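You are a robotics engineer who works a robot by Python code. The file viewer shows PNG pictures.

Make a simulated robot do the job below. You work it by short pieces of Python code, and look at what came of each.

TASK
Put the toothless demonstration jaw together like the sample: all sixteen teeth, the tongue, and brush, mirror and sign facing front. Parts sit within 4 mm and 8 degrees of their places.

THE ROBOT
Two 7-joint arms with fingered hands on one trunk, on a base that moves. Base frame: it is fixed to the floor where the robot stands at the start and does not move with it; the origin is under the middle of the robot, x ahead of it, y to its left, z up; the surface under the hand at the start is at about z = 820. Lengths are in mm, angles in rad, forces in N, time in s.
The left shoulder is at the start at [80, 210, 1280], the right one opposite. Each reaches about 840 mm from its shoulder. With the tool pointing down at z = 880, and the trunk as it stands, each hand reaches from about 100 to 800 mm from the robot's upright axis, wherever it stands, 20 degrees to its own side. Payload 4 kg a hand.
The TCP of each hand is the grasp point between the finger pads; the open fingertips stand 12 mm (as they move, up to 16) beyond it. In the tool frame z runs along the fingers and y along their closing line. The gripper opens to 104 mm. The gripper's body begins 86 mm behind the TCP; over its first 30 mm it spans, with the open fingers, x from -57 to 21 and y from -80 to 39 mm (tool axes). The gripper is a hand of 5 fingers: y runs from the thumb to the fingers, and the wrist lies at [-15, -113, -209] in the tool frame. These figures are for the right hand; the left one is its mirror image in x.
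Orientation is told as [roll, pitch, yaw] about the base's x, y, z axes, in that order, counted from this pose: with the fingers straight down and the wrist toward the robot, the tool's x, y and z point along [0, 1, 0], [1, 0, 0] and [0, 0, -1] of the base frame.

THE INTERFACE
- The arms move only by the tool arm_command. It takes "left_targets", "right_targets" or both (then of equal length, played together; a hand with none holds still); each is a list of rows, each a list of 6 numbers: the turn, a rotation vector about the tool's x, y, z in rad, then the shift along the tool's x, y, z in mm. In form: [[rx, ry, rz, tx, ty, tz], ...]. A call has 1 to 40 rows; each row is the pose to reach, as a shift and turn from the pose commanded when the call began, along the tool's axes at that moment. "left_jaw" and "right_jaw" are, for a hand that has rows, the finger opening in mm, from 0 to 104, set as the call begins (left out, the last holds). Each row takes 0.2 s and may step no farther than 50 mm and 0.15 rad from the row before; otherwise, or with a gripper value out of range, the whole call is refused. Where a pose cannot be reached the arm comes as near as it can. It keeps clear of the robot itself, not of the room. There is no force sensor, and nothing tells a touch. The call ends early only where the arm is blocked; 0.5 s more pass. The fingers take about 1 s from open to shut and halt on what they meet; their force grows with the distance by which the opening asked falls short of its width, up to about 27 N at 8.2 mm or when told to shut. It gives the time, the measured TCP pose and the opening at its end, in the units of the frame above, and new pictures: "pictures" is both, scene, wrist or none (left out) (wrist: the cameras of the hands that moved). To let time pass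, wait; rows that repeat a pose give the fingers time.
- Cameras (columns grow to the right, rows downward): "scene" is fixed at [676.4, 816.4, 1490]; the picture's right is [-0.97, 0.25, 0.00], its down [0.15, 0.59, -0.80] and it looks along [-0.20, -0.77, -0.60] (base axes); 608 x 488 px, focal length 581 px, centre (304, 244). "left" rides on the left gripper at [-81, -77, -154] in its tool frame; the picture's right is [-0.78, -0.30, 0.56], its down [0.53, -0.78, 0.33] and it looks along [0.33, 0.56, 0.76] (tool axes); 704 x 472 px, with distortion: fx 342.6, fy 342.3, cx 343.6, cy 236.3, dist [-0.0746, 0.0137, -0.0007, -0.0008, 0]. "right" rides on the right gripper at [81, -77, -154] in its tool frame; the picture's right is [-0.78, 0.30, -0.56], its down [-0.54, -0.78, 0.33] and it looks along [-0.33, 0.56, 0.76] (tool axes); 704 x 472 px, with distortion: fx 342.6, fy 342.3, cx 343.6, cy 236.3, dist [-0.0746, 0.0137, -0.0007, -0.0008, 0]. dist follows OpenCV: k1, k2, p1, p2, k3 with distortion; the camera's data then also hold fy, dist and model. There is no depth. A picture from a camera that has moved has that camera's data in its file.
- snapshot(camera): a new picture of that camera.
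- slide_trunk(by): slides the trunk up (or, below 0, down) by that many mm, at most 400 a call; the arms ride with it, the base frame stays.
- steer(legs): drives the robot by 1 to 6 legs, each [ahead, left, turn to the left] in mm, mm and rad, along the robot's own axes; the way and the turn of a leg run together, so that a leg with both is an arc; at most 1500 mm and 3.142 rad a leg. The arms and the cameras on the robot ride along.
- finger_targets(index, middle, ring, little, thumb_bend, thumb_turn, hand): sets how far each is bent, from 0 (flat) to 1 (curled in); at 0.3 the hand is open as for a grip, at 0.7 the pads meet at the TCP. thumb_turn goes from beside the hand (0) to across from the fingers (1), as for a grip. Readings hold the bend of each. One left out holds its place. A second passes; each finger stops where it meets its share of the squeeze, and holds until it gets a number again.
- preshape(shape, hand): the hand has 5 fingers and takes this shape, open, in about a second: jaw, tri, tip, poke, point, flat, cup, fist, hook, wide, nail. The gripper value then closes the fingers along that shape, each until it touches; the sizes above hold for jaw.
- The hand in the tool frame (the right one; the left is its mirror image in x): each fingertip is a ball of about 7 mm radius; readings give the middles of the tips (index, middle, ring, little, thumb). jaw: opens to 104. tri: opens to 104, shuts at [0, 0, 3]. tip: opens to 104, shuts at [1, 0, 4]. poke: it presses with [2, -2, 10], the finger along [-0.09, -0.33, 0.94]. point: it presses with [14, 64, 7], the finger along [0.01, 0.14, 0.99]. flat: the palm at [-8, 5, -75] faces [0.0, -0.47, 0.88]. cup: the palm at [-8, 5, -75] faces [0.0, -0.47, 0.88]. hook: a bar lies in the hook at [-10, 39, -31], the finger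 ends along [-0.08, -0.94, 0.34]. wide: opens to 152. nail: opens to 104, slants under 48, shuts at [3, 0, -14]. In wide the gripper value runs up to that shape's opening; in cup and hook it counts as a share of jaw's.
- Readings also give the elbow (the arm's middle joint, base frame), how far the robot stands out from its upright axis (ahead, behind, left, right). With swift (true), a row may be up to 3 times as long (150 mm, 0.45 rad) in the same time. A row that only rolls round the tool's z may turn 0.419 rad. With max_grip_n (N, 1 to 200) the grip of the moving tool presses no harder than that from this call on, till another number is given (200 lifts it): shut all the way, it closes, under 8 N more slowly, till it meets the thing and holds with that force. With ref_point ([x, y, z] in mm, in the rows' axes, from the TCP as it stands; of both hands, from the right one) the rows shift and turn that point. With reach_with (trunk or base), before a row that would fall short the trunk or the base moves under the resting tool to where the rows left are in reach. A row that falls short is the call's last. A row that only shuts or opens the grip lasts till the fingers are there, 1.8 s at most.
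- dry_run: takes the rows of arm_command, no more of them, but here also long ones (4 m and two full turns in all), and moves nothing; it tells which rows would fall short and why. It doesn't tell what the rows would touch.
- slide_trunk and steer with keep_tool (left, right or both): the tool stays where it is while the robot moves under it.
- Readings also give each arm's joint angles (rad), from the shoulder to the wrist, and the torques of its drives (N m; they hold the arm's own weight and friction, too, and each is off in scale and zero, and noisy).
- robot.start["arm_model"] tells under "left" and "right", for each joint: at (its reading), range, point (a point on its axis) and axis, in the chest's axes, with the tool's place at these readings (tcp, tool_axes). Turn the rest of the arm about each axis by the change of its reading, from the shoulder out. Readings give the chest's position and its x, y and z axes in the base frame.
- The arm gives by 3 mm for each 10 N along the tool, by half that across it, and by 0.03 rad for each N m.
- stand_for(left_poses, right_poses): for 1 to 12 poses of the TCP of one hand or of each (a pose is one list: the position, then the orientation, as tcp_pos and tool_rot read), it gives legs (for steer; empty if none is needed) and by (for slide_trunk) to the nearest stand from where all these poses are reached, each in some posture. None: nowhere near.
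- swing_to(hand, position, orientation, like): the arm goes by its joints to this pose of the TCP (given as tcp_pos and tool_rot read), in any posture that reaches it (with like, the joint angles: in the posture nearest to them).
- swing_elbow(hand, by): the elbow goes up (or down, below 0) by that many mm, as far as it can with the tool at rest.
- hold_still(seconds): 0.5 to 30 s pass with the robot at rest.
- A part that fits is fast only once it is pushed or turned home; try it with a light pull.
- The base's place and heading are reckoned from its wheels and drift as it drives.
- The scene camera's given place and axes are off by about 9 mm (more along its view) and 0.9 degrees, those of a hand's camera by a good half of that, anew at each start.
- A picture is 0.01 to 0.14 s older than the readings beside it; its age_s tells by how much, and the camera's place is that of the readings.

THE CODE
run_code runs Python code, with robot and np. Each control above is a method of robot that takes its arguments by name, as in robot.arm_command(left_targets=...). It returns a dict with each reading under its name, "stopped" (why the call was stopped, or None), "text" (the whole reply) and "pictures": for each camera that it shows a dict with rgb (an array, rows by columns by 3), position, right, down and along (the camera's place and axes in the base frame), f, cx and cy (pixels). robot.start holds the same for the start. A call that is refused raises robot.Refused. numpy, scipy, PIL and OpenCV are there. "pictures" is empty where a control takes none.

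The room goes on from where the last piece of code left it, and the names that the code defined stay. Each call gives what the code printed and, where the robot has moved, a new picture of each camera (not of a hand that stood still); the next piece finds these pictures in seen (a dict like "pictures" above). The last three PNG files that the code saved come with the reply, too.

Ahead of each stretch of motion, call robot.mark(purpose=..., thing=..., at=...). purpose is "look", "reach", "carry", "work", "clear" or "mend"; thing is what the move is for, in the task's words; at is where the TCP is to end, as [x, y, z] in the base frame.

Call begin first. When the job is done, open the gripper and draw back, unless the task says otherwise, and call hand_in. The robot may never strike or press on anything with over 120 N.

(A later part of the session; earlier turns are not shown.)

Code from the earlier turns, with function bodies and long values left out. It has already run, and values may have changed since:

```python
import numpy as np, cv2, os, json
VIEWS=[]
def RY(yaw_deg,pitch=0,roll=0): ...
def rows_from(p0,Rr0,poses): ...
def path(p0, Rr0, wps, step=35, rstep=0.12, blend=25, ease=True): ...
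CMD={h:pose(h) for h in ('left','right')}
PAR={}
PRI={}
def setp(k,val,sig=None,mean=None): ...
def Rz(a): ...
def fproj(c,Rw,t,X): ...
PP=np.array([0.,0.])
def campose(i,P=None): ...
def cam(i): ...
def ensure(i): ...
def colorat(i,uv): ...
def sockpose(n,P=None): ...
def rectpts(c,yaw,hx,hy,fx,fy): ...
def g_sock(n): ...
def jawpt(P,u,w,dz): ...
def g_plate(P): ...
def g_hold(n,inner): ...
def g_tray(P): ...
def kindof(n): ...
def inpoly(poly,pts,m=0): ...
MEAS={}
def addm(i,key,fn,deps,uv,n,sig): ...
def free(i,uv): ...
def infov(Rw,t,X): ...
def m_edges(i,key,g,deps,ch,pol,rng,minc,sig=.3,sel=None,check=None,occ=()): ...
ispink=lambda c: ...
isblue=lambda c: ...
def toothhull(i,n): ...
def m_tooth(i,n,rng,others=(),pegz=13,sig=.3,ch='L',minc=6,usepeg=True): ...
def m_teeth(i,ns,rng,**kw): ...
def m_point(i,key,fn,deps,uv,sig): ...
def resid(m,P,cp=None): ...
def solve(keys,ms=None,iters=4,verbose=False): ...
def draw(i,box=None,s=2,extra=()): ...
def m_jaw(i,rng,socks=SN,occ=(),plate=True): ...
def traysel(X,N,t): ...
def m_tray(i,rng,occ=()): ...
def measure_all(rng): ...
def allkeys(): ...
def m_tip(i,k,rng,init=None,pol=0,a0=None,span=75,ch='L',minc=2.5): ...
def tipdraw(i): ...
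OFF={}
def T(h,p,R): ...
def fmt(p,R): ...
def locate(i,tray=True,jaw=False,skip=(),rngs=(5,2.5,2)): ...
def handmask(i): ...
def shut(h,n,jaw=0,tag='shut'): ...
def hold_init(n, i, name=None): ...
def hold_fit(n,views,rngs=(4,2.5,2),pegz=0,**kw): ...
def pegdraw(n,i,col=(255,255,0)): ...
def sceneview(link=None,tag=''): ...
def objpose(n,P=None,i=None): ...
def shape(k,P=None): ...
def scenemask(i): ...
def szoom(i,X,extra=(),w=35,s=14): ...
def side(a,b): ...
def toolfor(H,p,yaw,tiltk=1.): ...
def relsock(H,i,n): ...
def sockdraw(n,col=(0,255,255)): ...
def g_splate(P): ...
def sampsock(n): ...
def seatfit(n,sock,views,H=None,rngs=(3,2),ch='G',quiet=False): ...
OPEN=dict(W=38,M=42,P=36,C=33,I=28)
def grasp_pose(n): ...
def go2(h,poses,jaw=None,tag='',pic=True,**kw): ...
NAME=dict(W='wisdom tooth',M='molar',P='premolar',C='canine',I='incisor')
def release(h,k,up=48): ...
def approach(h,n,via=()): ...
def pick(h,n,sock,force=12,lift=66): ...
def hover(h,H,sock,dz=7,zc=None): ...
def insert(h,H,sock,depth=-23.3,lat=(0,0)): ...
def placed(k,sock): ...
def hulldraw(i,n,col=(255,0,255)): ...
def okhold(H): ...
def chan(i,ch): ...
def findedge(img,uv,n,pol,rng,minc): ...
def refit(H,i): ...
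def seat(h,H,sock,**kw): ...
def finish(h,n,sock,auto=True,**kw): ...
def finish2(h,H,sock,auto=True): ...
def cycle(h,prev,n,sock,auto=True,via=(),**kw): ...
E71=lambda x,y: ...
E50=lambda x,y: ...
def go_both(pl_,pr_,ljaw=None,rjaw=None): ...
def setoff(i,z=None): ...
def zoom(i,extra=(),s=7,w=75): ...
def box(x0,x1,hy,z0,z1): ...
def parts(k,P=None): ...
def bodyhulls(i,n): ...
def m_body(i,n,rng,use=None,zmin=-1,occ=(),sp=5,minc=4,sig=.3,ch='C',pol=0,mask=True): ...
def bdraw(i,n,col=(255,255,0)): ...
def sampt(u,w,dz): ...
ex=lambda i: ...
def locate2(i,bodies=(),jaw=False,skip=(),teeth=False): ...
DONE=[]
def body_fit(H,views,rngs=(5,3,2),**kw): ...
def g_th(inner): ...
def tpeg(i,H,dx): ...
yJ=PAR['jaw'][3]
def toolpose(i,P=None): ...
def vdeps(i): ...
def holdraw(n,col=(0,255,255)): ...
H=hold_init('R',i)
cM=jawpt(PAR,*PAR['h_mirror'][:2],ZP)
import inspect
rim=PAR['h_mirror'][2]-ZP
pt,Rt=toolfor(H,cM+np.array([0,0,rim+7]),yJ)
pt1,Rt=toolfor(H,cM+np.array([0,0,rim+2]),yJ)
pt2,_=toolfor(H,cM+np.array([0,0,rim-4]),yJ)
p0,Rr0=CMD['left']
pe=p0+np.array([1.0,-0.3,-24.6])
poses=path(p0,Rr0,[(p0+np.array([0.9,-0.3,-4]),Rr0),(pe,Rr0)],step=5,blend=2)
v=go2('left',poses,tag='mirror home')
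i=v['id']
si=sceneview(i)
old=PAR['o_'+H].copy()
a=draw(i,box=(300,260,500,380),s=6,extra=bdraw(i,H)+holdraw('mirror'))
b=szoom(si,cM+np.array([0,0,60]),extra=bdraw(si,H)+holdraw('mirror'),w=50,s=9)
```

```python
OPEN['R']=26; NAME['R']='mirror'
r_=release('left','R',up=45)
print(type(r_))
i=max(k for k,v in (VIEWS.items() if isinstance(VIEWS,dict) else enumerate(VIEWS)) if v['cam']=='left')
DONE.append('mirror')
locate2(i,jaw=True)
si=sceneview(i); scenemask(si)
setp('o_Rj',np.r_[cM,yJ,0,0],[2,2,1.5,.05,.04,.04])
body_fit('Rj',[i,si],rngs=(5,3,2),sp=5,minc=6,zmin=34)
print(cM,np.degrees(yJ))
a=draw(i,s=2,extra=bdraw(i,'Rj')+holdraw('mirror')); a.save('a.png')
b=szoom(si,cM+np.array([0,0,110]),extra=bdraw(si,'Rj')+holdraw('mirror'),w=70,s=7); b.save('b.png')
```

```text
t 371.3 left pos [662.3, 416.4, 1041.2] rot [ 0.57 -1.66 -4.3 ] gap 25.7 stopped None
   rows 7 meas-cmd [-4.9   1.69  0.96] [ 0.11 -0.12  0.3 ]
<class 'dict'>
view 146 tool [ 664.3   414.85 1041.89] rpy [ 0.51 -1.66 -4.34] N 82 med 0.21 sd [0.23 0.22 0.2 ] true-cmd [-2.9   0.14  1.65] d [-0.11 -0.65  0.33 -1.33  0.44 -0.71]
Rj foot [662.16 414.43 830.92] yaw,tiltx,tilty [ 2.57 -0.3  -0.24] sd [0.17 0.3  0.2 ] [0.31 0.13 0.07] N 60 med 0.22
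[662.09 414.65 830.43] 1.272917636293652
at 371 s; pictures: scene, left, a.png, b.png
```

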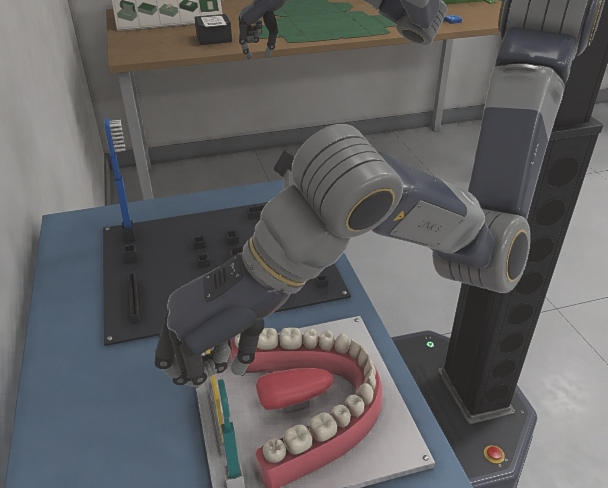

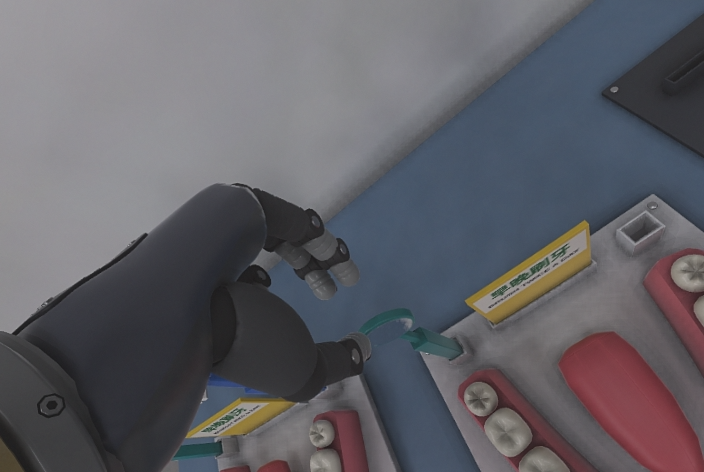

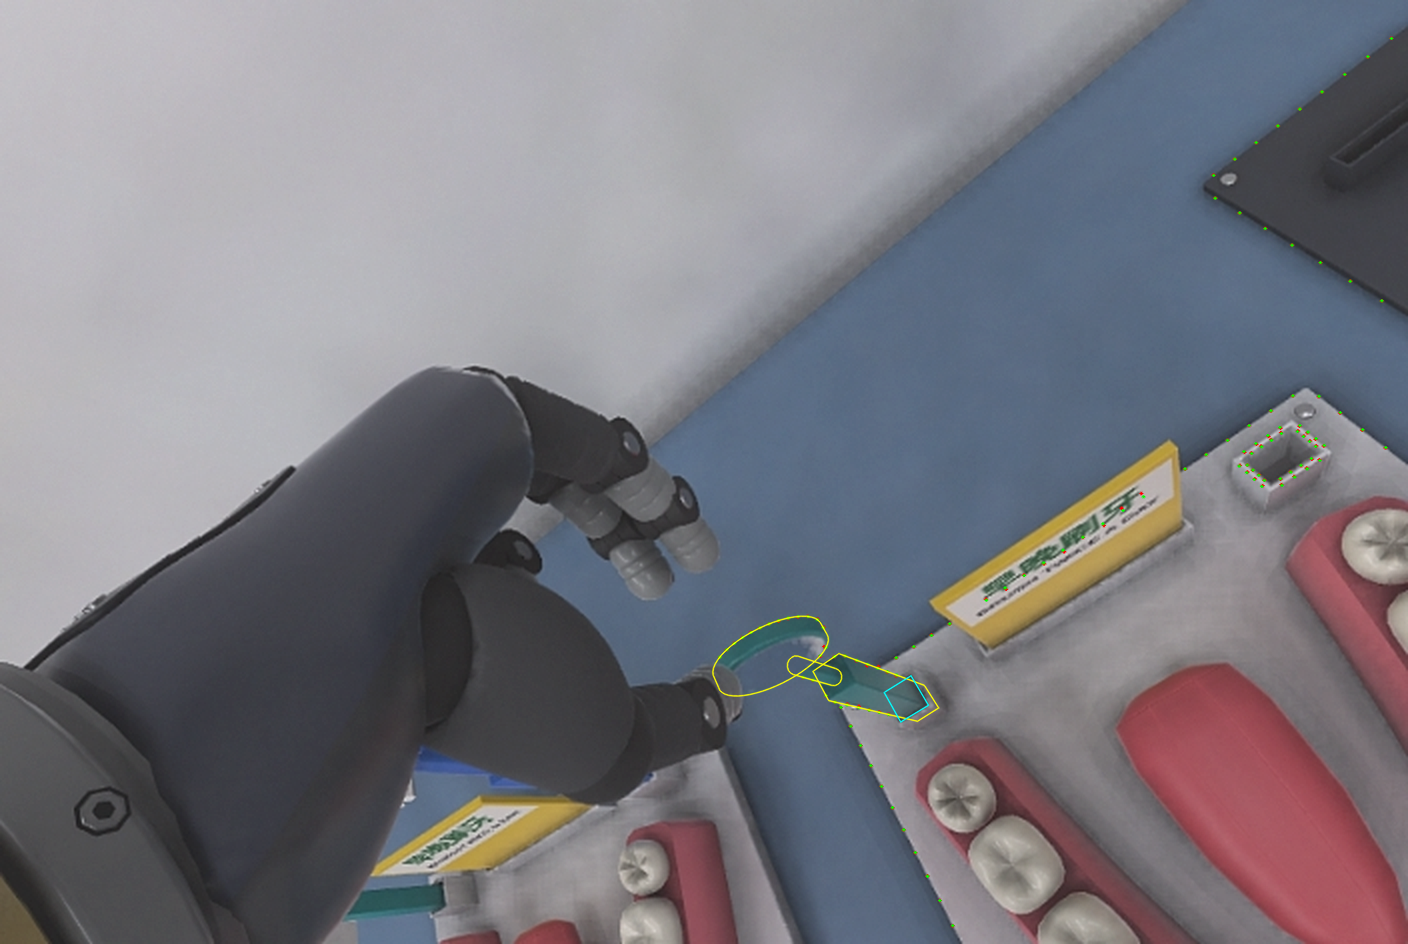

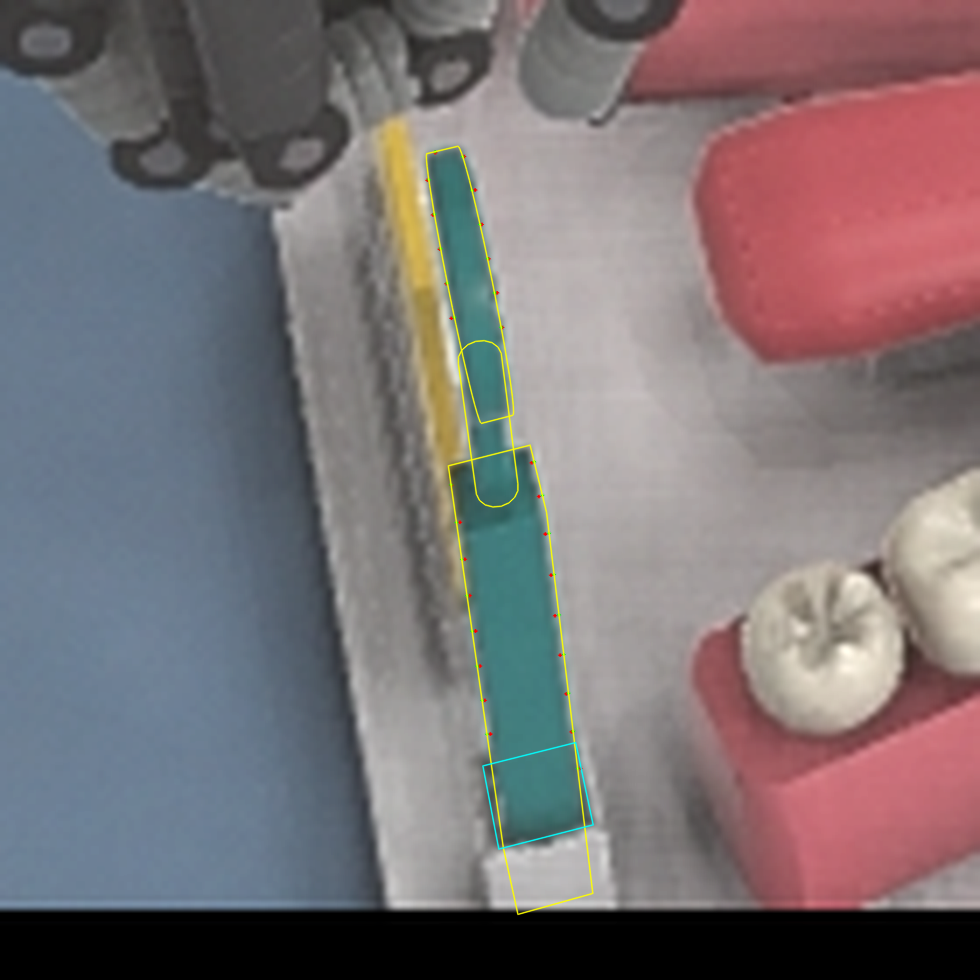

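```python
pB,RB=objpose('B'); print(pB,np.degrees(PAR['o_B'][3:]),PAR['b_B'])
for P_ in parts('B'): print(np.round(np.min(P_,0),1),np.round(np.max(P_,0),1))
b=szoom(si,pB+RB@np.array([0,0,200]),extra=bdraw(si,'B'),w=30,s=15); b.save('b.png')
a=draw(138,box=(420,185,560,330),s=7,extra=bdraw(138,'B')); a.save('a.png')
# side view of bristle tips in the scene picture
print([ (k,v['cam'],v.get('tag')) for k,v in (VIEWS.items() if isinstance(VIEWS,dict) else enumerate(VIEWS)) if k>=125])
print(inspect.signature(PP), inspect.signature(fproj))
```

```text
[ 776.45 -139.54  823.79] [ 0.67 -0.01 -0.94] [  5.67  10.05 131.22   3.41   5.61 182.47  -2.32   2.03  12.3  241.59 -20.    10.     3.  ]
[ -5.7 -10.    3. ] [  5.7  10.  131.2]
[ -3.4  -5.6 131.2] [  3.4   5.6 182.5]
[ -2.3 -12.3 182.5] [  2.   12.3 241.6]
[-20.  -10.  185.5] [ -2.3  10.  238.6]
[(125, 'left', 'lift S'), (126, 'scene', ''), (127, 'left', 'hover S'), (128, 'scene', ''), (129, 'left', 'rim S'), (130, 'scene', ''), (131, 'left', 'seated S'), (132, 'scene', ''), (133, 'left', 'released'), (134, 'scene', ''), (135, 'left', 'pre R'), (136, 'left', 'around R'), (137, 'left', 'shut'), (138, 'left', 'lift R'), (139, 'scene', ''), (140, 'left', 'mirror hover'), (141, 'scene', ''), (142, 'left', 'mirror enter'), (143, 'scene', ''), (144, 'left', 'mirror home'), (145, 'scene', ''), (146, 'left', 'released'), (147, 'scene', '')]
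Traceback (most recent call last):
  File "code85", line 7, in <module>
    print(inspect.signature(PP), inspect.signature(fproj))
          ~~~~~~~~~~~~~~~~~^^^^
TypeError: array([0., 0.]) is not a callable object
at 371 s; pictures: b.png, a.png
```

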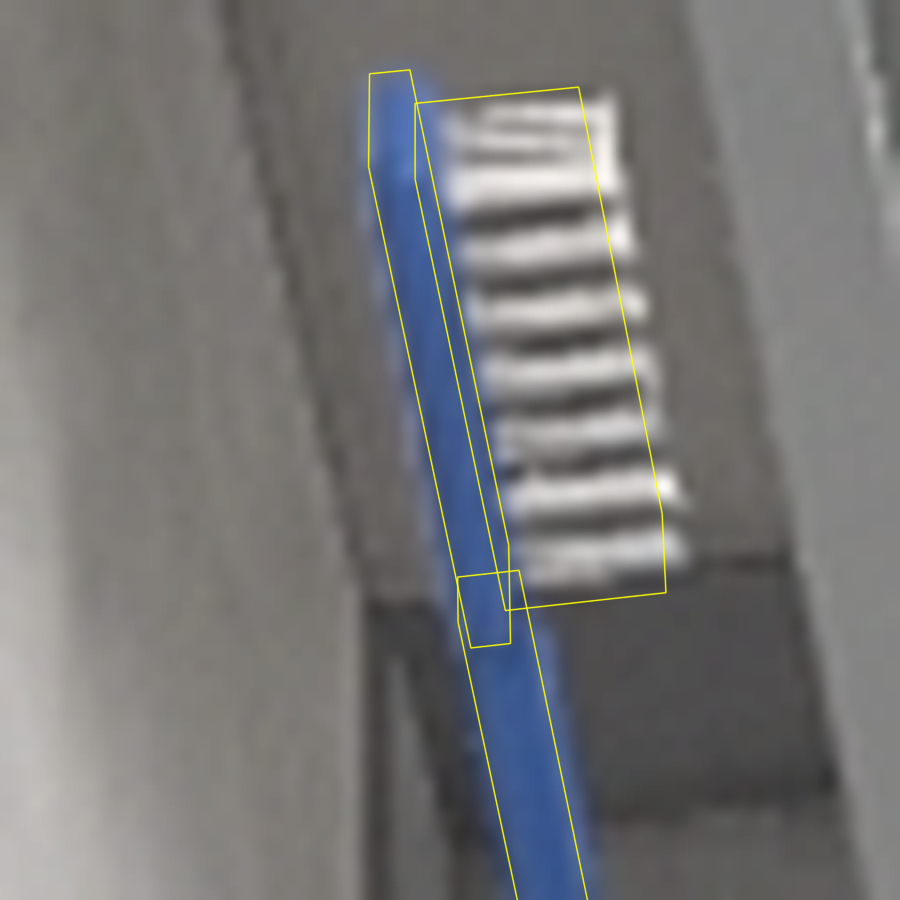

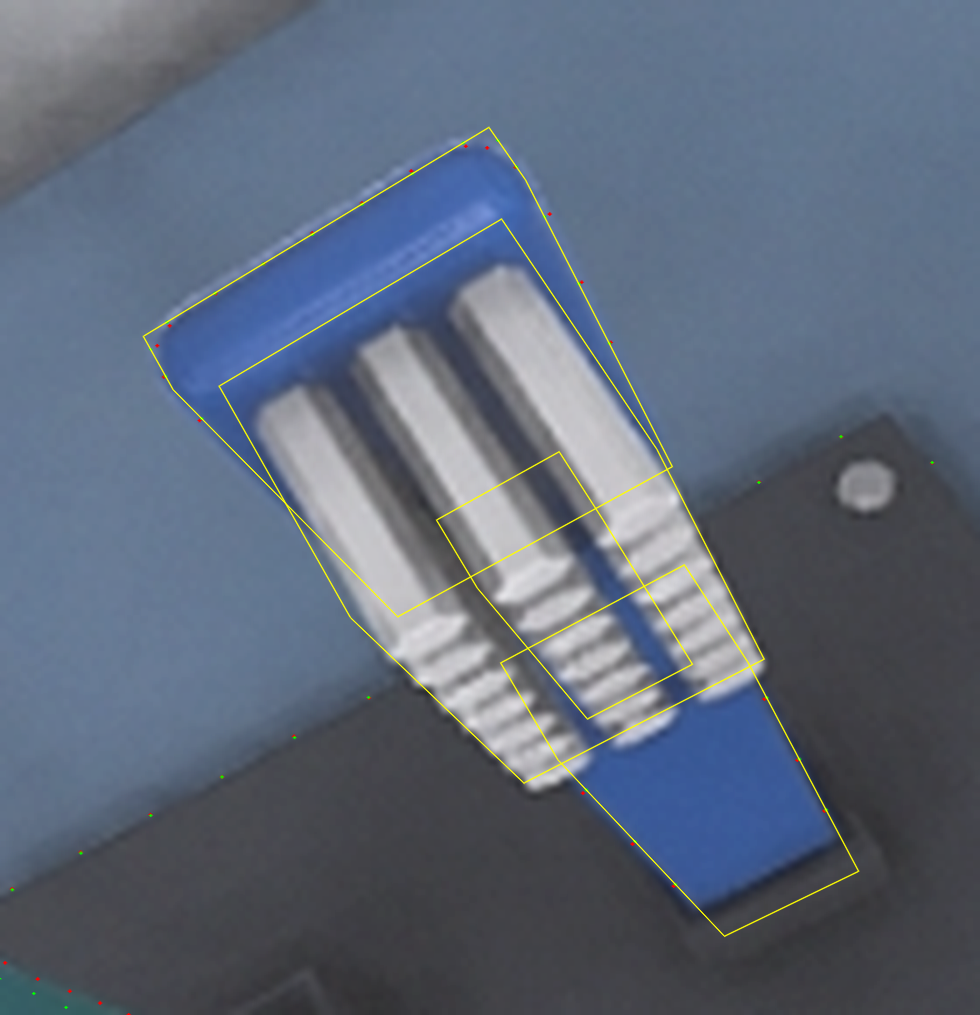

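```python
RBt=RY(1.0)
gB=pB+RB@np.array([-8.5,0,226.5])
OFF['left']=(np.array([-2.0,0.4,0.3]),np.eye(3))
pre=gB+np.array([0,0,40])
p0,Rr0=CMD['left']
pc,Rc_=T('left',pre,RBt)
wps=[(np.array([690,300,1075]),Rc_),(pc+np.array([-8,70,8]),Rc_),(pc,Rc_)]
poses=path(p0,Rr0,wps,step=45,blend=25)
print(gB,len(poses))
d_=robot.dry_run(left_targets=rows_from(*CMD['left'],poses+[T('left',gB,RBt),T('left',gB+np.array([0,0,60]),RBt)]))['text']; print(d_)
if 'every row is in reach' in d_:
    robot.mark(purpose='reach',thing='brush',at=[float(x) for x in np.round(gB)])
    v=go2('left',poses,jaw=48,tag='pre B'); i=v['id']
    locate2(i,bodies=['B'])
    a=draw(i,s=2,extra=bdraw(i,'B')+tipdraw(i)); a.save('a.png')
    si=sceneview(i); scenemask(si)
    b=szoom(si,pB+RB@np.array([0,0,240]),extra=bdraw(si,'B'),w=45,s=10); b.save('b.png')
```

```text
[ 764.24 -139.61 1050.12] 15
every row is in reach
left fingertips at the last pose, as now bent (base frame): [[783.0, -147.0, 1105.0], [782.0, -129.0, 1105.0], [755.0, -114.0, 1164.0], [754.0, -102.0, 1171.0], [741.0, -139.0, 1106.0]]
t 375.4 left pos [762.6, -135.8, 1089.4] rot [0.52 0.   1.43] gap 46.6 stopped None
   rows 15 meas-cmd [-3.64  4.21 -0.42] [0.52 0.01 0.43]
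view 148 tool [ 766.87 -137.81 1088.05] rpy [0.5  0.04 1.12] N 43 med 0.59 sd [0.17 0.18 0.33] true-cmd [ 0.63  2.2  -1.77] d [ 1.07 -0.63 -1.9   0.14  1.01 -5.18]
at 375 s; pictures: scene, left, a.png, b.png
```

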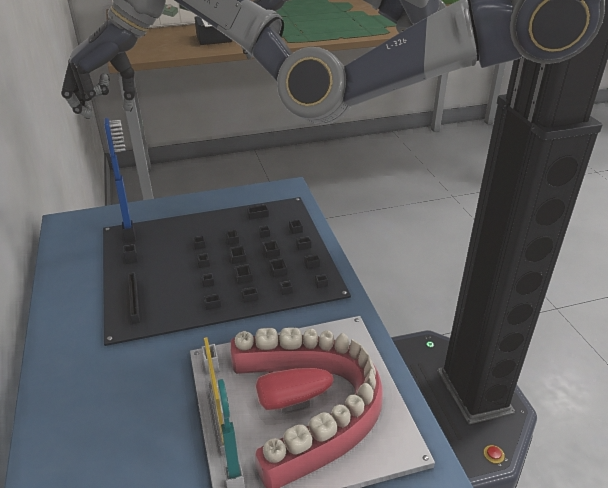

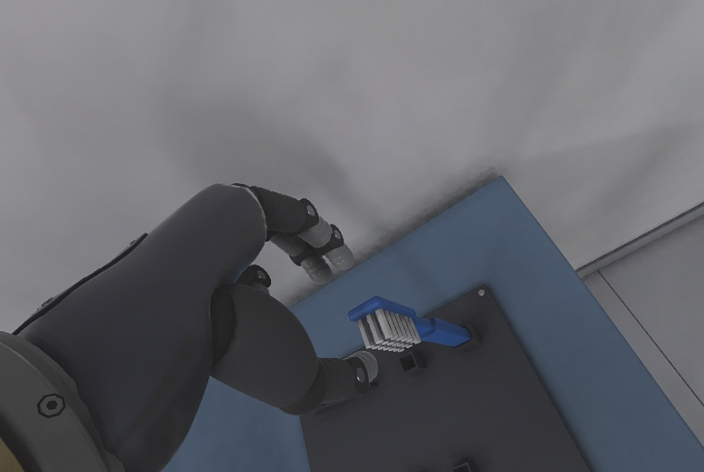

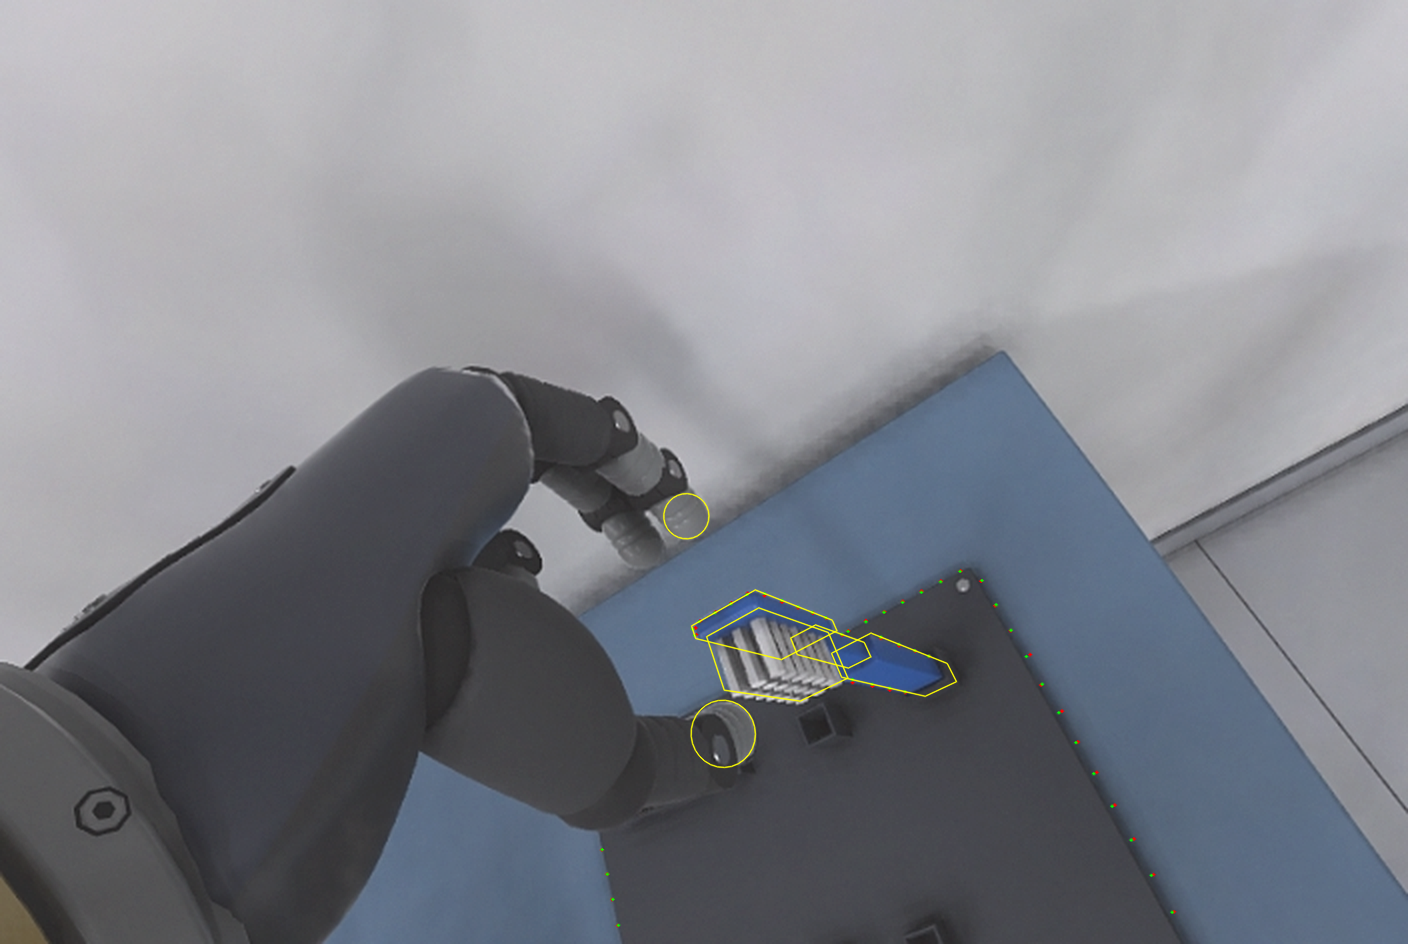

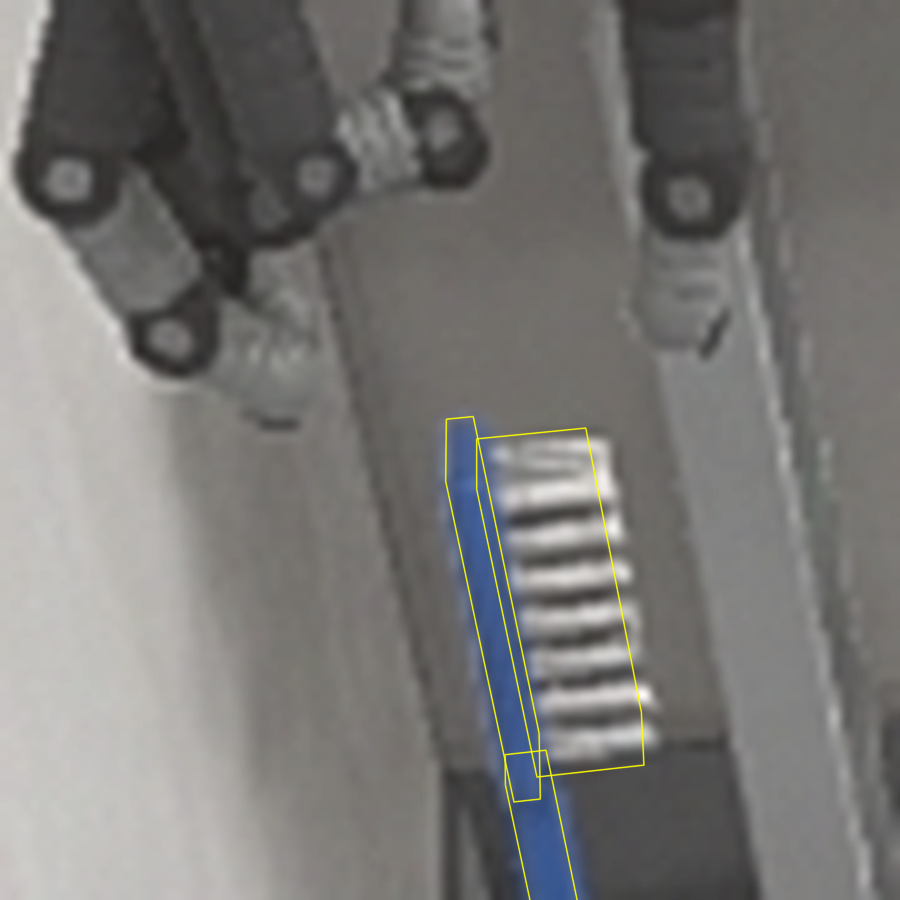

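```python
print([k for k in MEAS if k[1]=='B'], PRI['b_B'], PRI['o_B'], PRI['v148'])
q=PAR['b_B'].copy(); q[10]=-23.5; PAR['b_B']=q
BVs=[k[0] for k in MEAS if k[1]=='B' and k[0]>=118]
print(BVs)
for rng in (3,2,1.5):
    for j in BVs+[si]:
        if VIEWS[j]['cam']=='scene' and j!=si: continue
        occ=[] if j in (148,si) else None
        if j in (138,148,si): m_body(j,'B',rng,zmin=35,occ=[],sp=4,minc=5,use=[0,1,2])
    m_tray(148,rng,[h[0] for h in bodyhulls(148,'B') if h is not None])
    ms=[m for (j,k),m in MEAS.items() if (k=='B' and (j in BVs or j==si)) or (j in (138,148) and k!='B' and not k.startswith('@') and not k.startswith('tip'))]
    sd,med,N=solve(['b_B','o_B','v148','v138'],ms,iters=2)
    print(rng,med,N,PAR['b_B'],PAR['o_B'][:3],np.degrees(PAR['o_B'][3:]),PAR['v148'])
print(fmt(*toolpose(148)))
a=draw(148,box=(330,275,500,375),s=8,extra=bdraw(148,'B')); a.save('a.png')
a=draw(138,box=(420,185,560,330),s=6,extra=bdraw(138,'B')); a.save('c.png')
b=szoom(si,pB+RB@np.array([0,0,130]),extra=bdraw(si,'B'),w=70,s=7); b.save('b.png')
```

```text
[(1, 'B'), (2, 'B'), (3, 'B'), (7, 'B'), (8, 'B'), (9, 'B'), (11, 'B'), (18, 'B'), (20, 'B'), (24, 'B'), (26, 'B'), (30, 'B'), (32, 'B'), (42, 'B'), (44, 'B'), (48, 'B'), (50, 'B'), (70, 'B'), (71, 'B'), (72, 'B'), (73, 'B'), (75, 'B'), (76, 'B'), (77, 'B'), (82, 'B'), (88, 'B'), (94, 'B'), (104, 'B'), (106, 'B'), (121, 'B'), (122, 'B'), (123, 'B'), (124, 'B'), (125, 'B'), (135, 'B'), (136, 'B'), (137, 'B'), (138, 'B'), (148, 'B')] (array([  6.,  10., 132.,   4.,   6., 181.,  -4.,   4.,  13., 240., -20.,  10.,   3.]), array([1.5, 1.5, 4. , 1.5, 1.5, 5. , 2. , 2. , 3. , 5. , 4. , 2. , 0. ])) (array([ 781.  , -139.  ,    0.  ,    0.02,    0.  ,   -0.04]), array([4.  , 4.  , 0.  , 0.06, 0.04, 0.04])) (array([0., 0.,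 0., 0., 0., 0.]), array([0.6, 0.6, 0.6, 1.5, 1.5, 1.5]))
[121, 122, 123, 124, 125, 135, 136, 137, 138, 148]
3 0.2561137992230764 408 [  5.79  10.11 131.09   4.1    5.79 183.24  -1.99   3.24  12.3  241.62 -20.    10.     3.  ] [ 776.55 -139.14    0.  ] [ 1.02  0.11 -1.28] [ 0.82 -1.24 -1.7   1.07  1.01 -3.63]
2 0.1783937156546291 412 [  5.89  10.09 131.51   4.18   6.38 183.13  -1.22   4.14  12.27 241.81 -20.    10.     3.  ] [ 776.93 -139.17    0.  ] [ 1.13  0.12 -1.62] [ 0.55 -1.61 -1.35  1.14  0.87 -2.07]
1.5 0.15886153458713834 405 [  5.91  10.09 131.63   3.97   6.76 183.11  -1.02   4.35  12.27 241.86 -20.    10.     3.  ] [ 777.04 -139.19    0.  ] [ 1.23  0.12 -1.7 ] [ 0.34 -1.83 -0.97  0.82  0.72  0.34]
[ 766.14 -139.01 1088.98] rpy [0.54 0.03 1.44]
at 375 s; pictures: a.png, c.png, b.png
```

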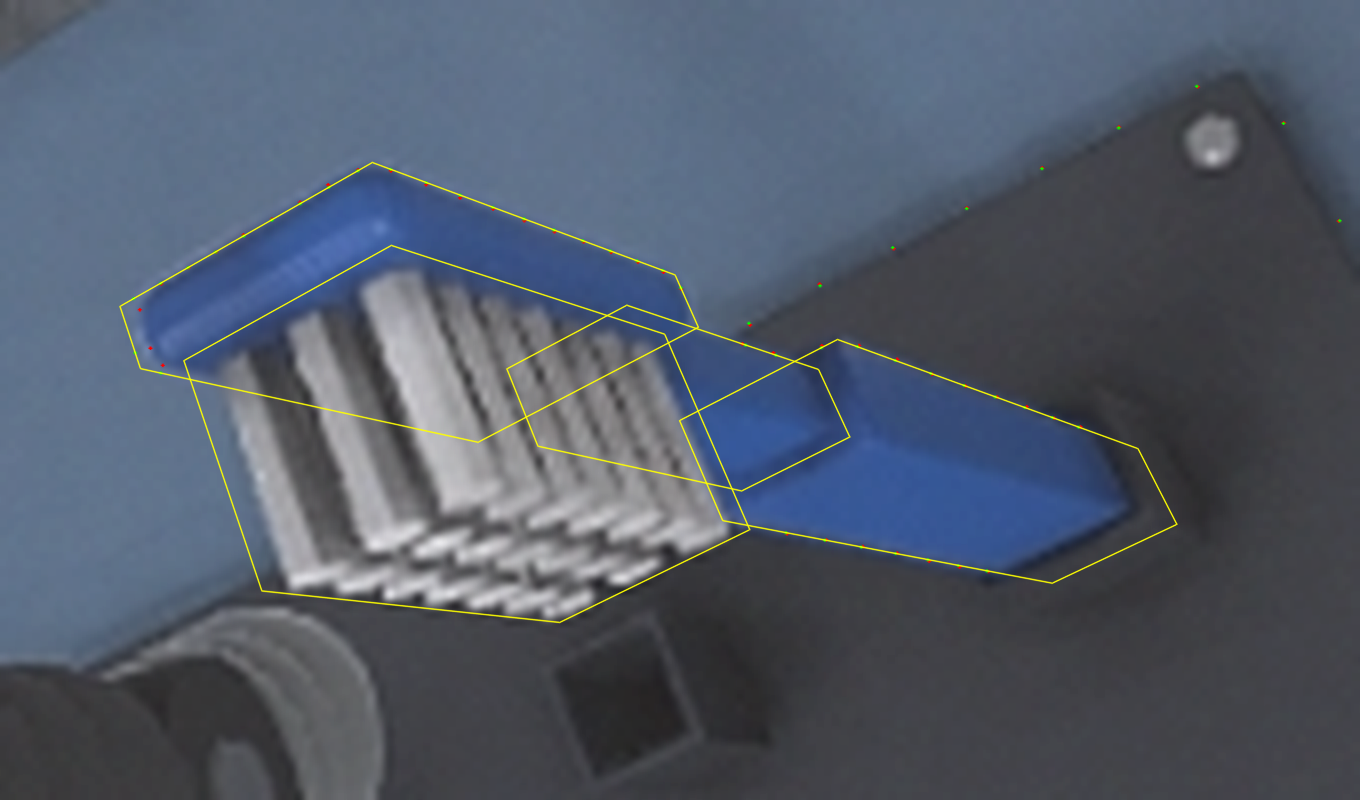

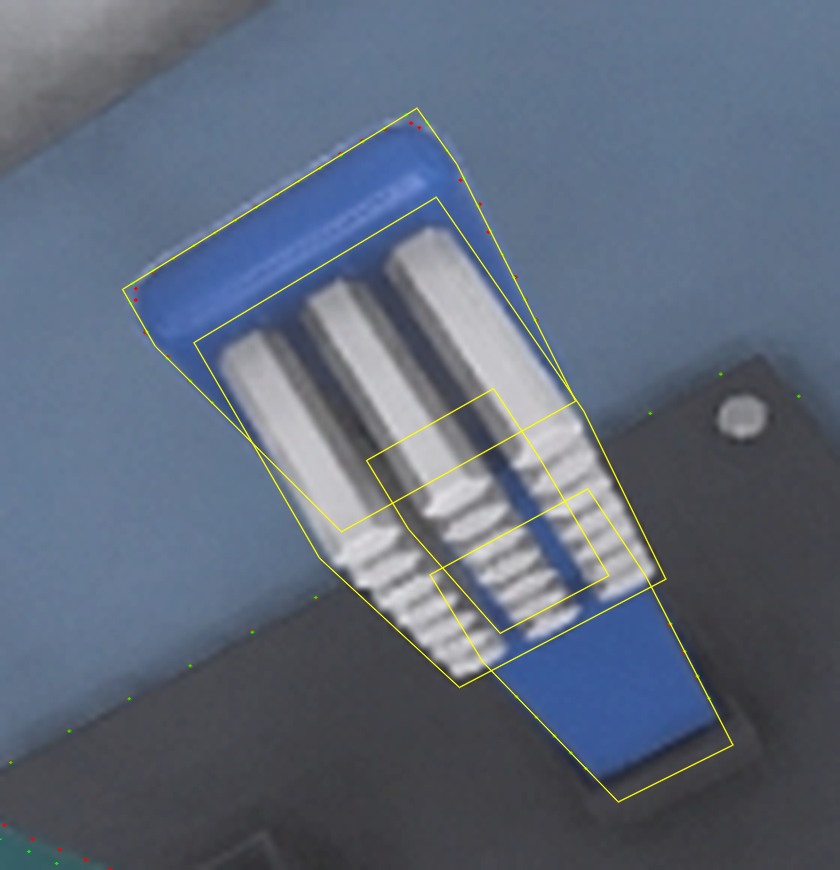

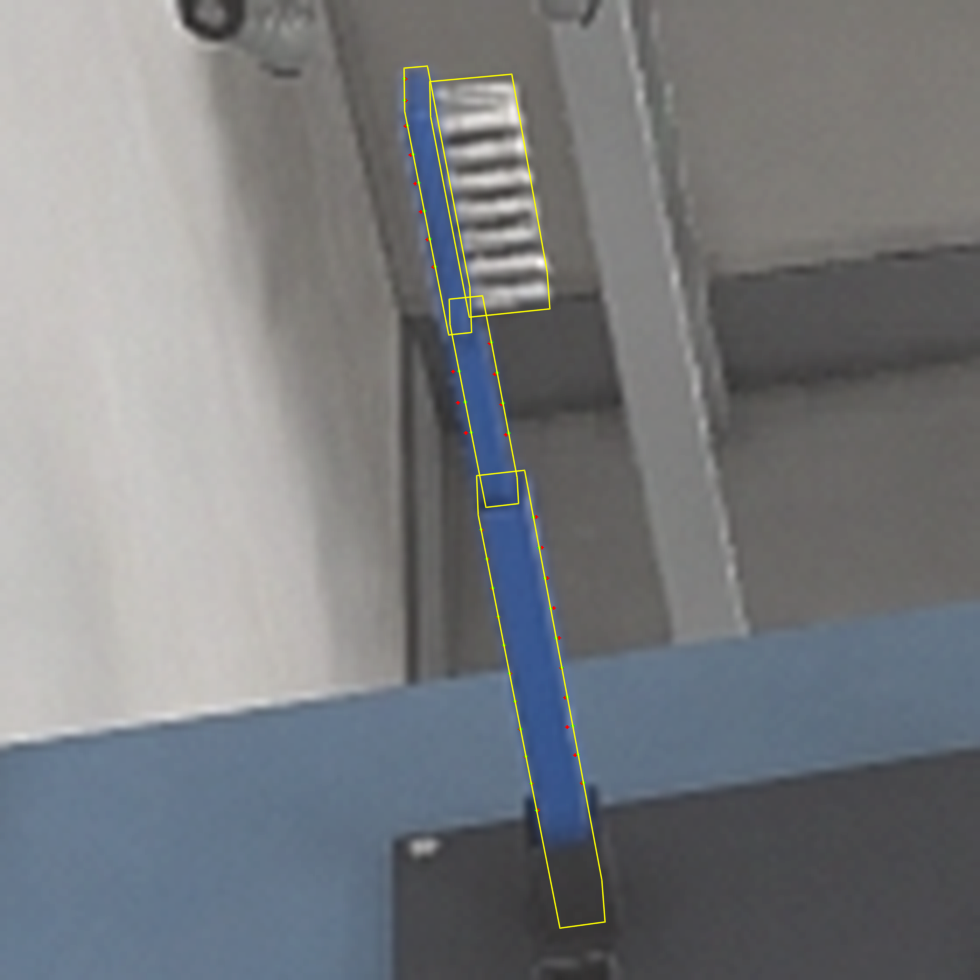

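```python
setoff(148)
pB,RB=objpose('B')
gB=pB+RB@np.array([-7.2,0,226.5]); RBt=RY(1.2)
p0,Rr0=CMD['left']
poses=path(p0,Rr0,[T('left',gB,RBt)],step=14)
v=go2('left',poses,tag='around B'); i=v['id']
locate2(i,bodies=['B'])
print(gB)
a=draw(i,s=2,extra=bdraw(i,'B')+tipdraw(i)); a.save('a.png')
si=sceneview(i); scenemask(si)
b=szoom(si,pB+RB@np.array([0,0,220]),extra=bdraw(si,'B'),w=45,s=10); b.save('b.png')
```

```text
t 376.9 left pos [759.3, -138.3, 1050.3] rot [-0.17  0.    0.97] gap 46.6 stopped None
   rows 5 meas-cmd [-3.92  2.52 -0.5 ] [0.37 0.03 0.21]
view 150 tool [ 762.39 -140.83 1048.9 ] rpy [-0.1   0.09  0.9 ] N 37 med 0.10 sd [0.19 0.16 0.33] true-cmd [-0.83 -0.01 -1.9 ] d [ 0.54 -1.61 -1.8   1.66  2.37 -1.27]
[ 763.11 -139.82 1049.97]
at 377 s; pictures: scene, left, a.png, b.png
```

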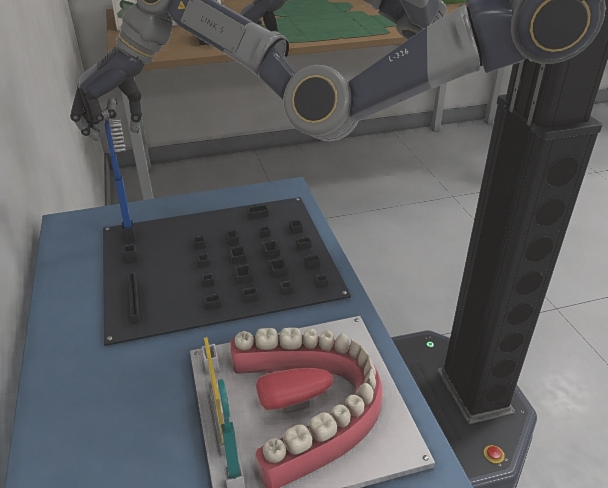

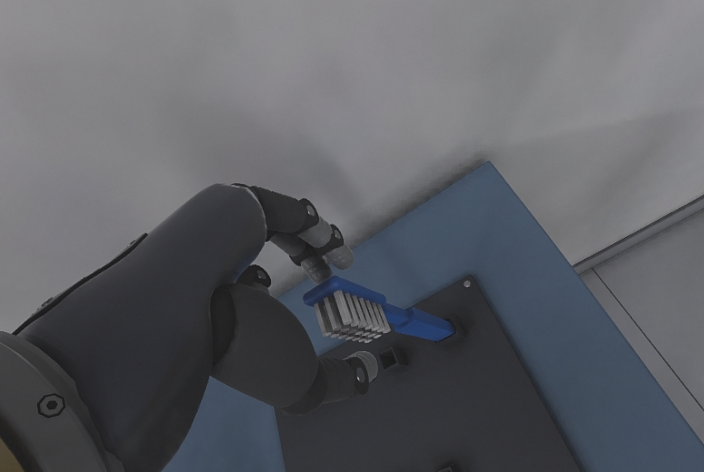

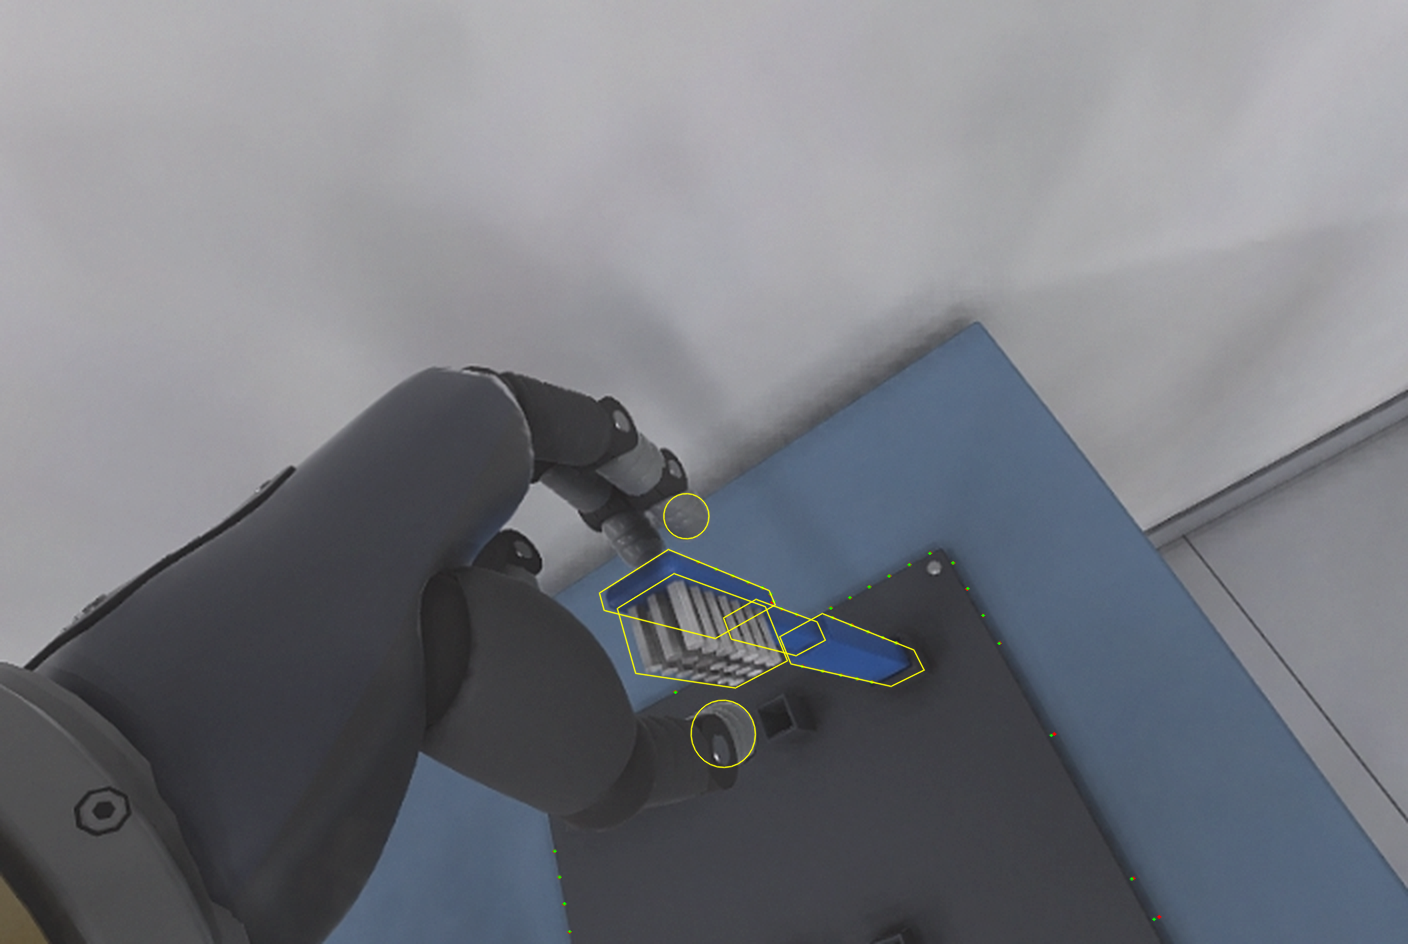

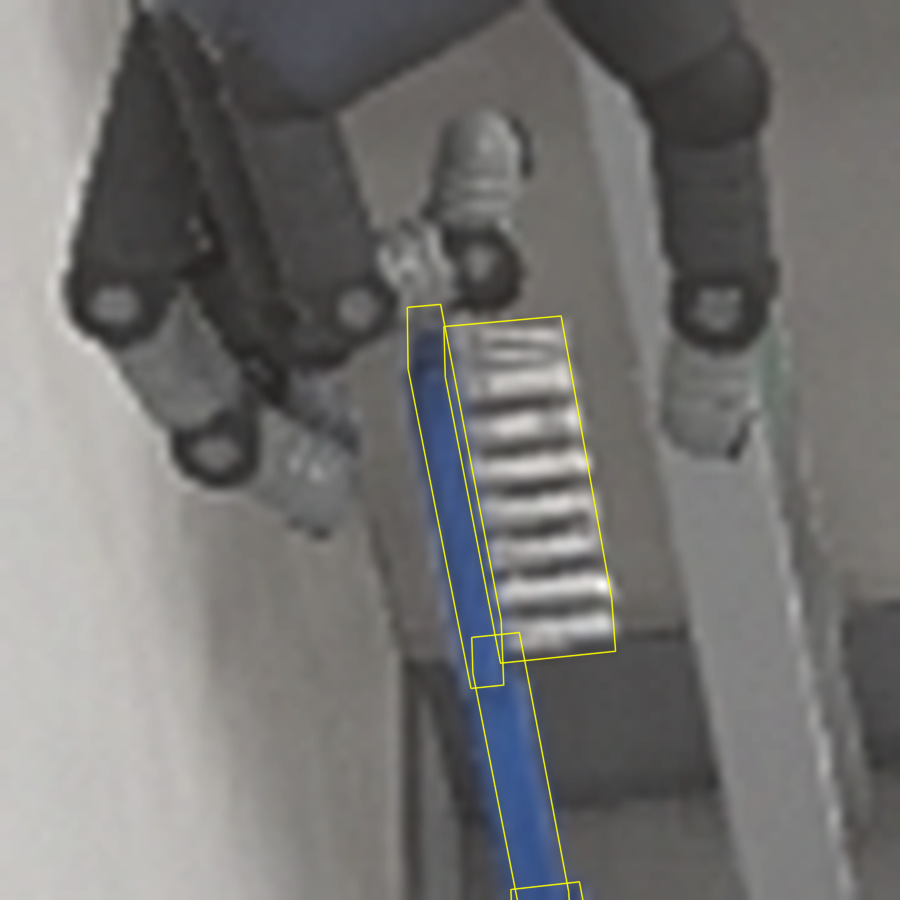

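```python
r_=shut('left',14)
i=len(VIEWS)-1 if not isinstance(VIEWS,dict) else max(VIEWS)
print(VIEWS[i]['cam'],VIEWS[i].get('tag'),i)
ensure(i); PAR['v%d'%i]=PAR['v150'].copy()
H=hold_init('B',i); print(H,PAR['o_'+H])
si=sceneview(i); scenemask(si)
a=draw(i,s=2,extra=bdraw(i,H)+tipdraw(i)); a.save('a.png')
b=szoom(si,pB+RB@np.array([0,0,220]),extra=bdraw(si,H),w=45,s=10); b.save('b.png')
```

```text
t 378.4 left pos [759.4, -138.4, 1050.1] rot [-0.06  0.06  0.97] gap 22.5 stopped None
   tips [-8.5, 16.9, 4.7] [0.5, -18.6, 2.3]
   view 152
left shut 152
@B [  15.08    1.64 -224.87    0.01    0.     -0.03]
at 378 s; pictures: scene, left, a.png, b.png
```

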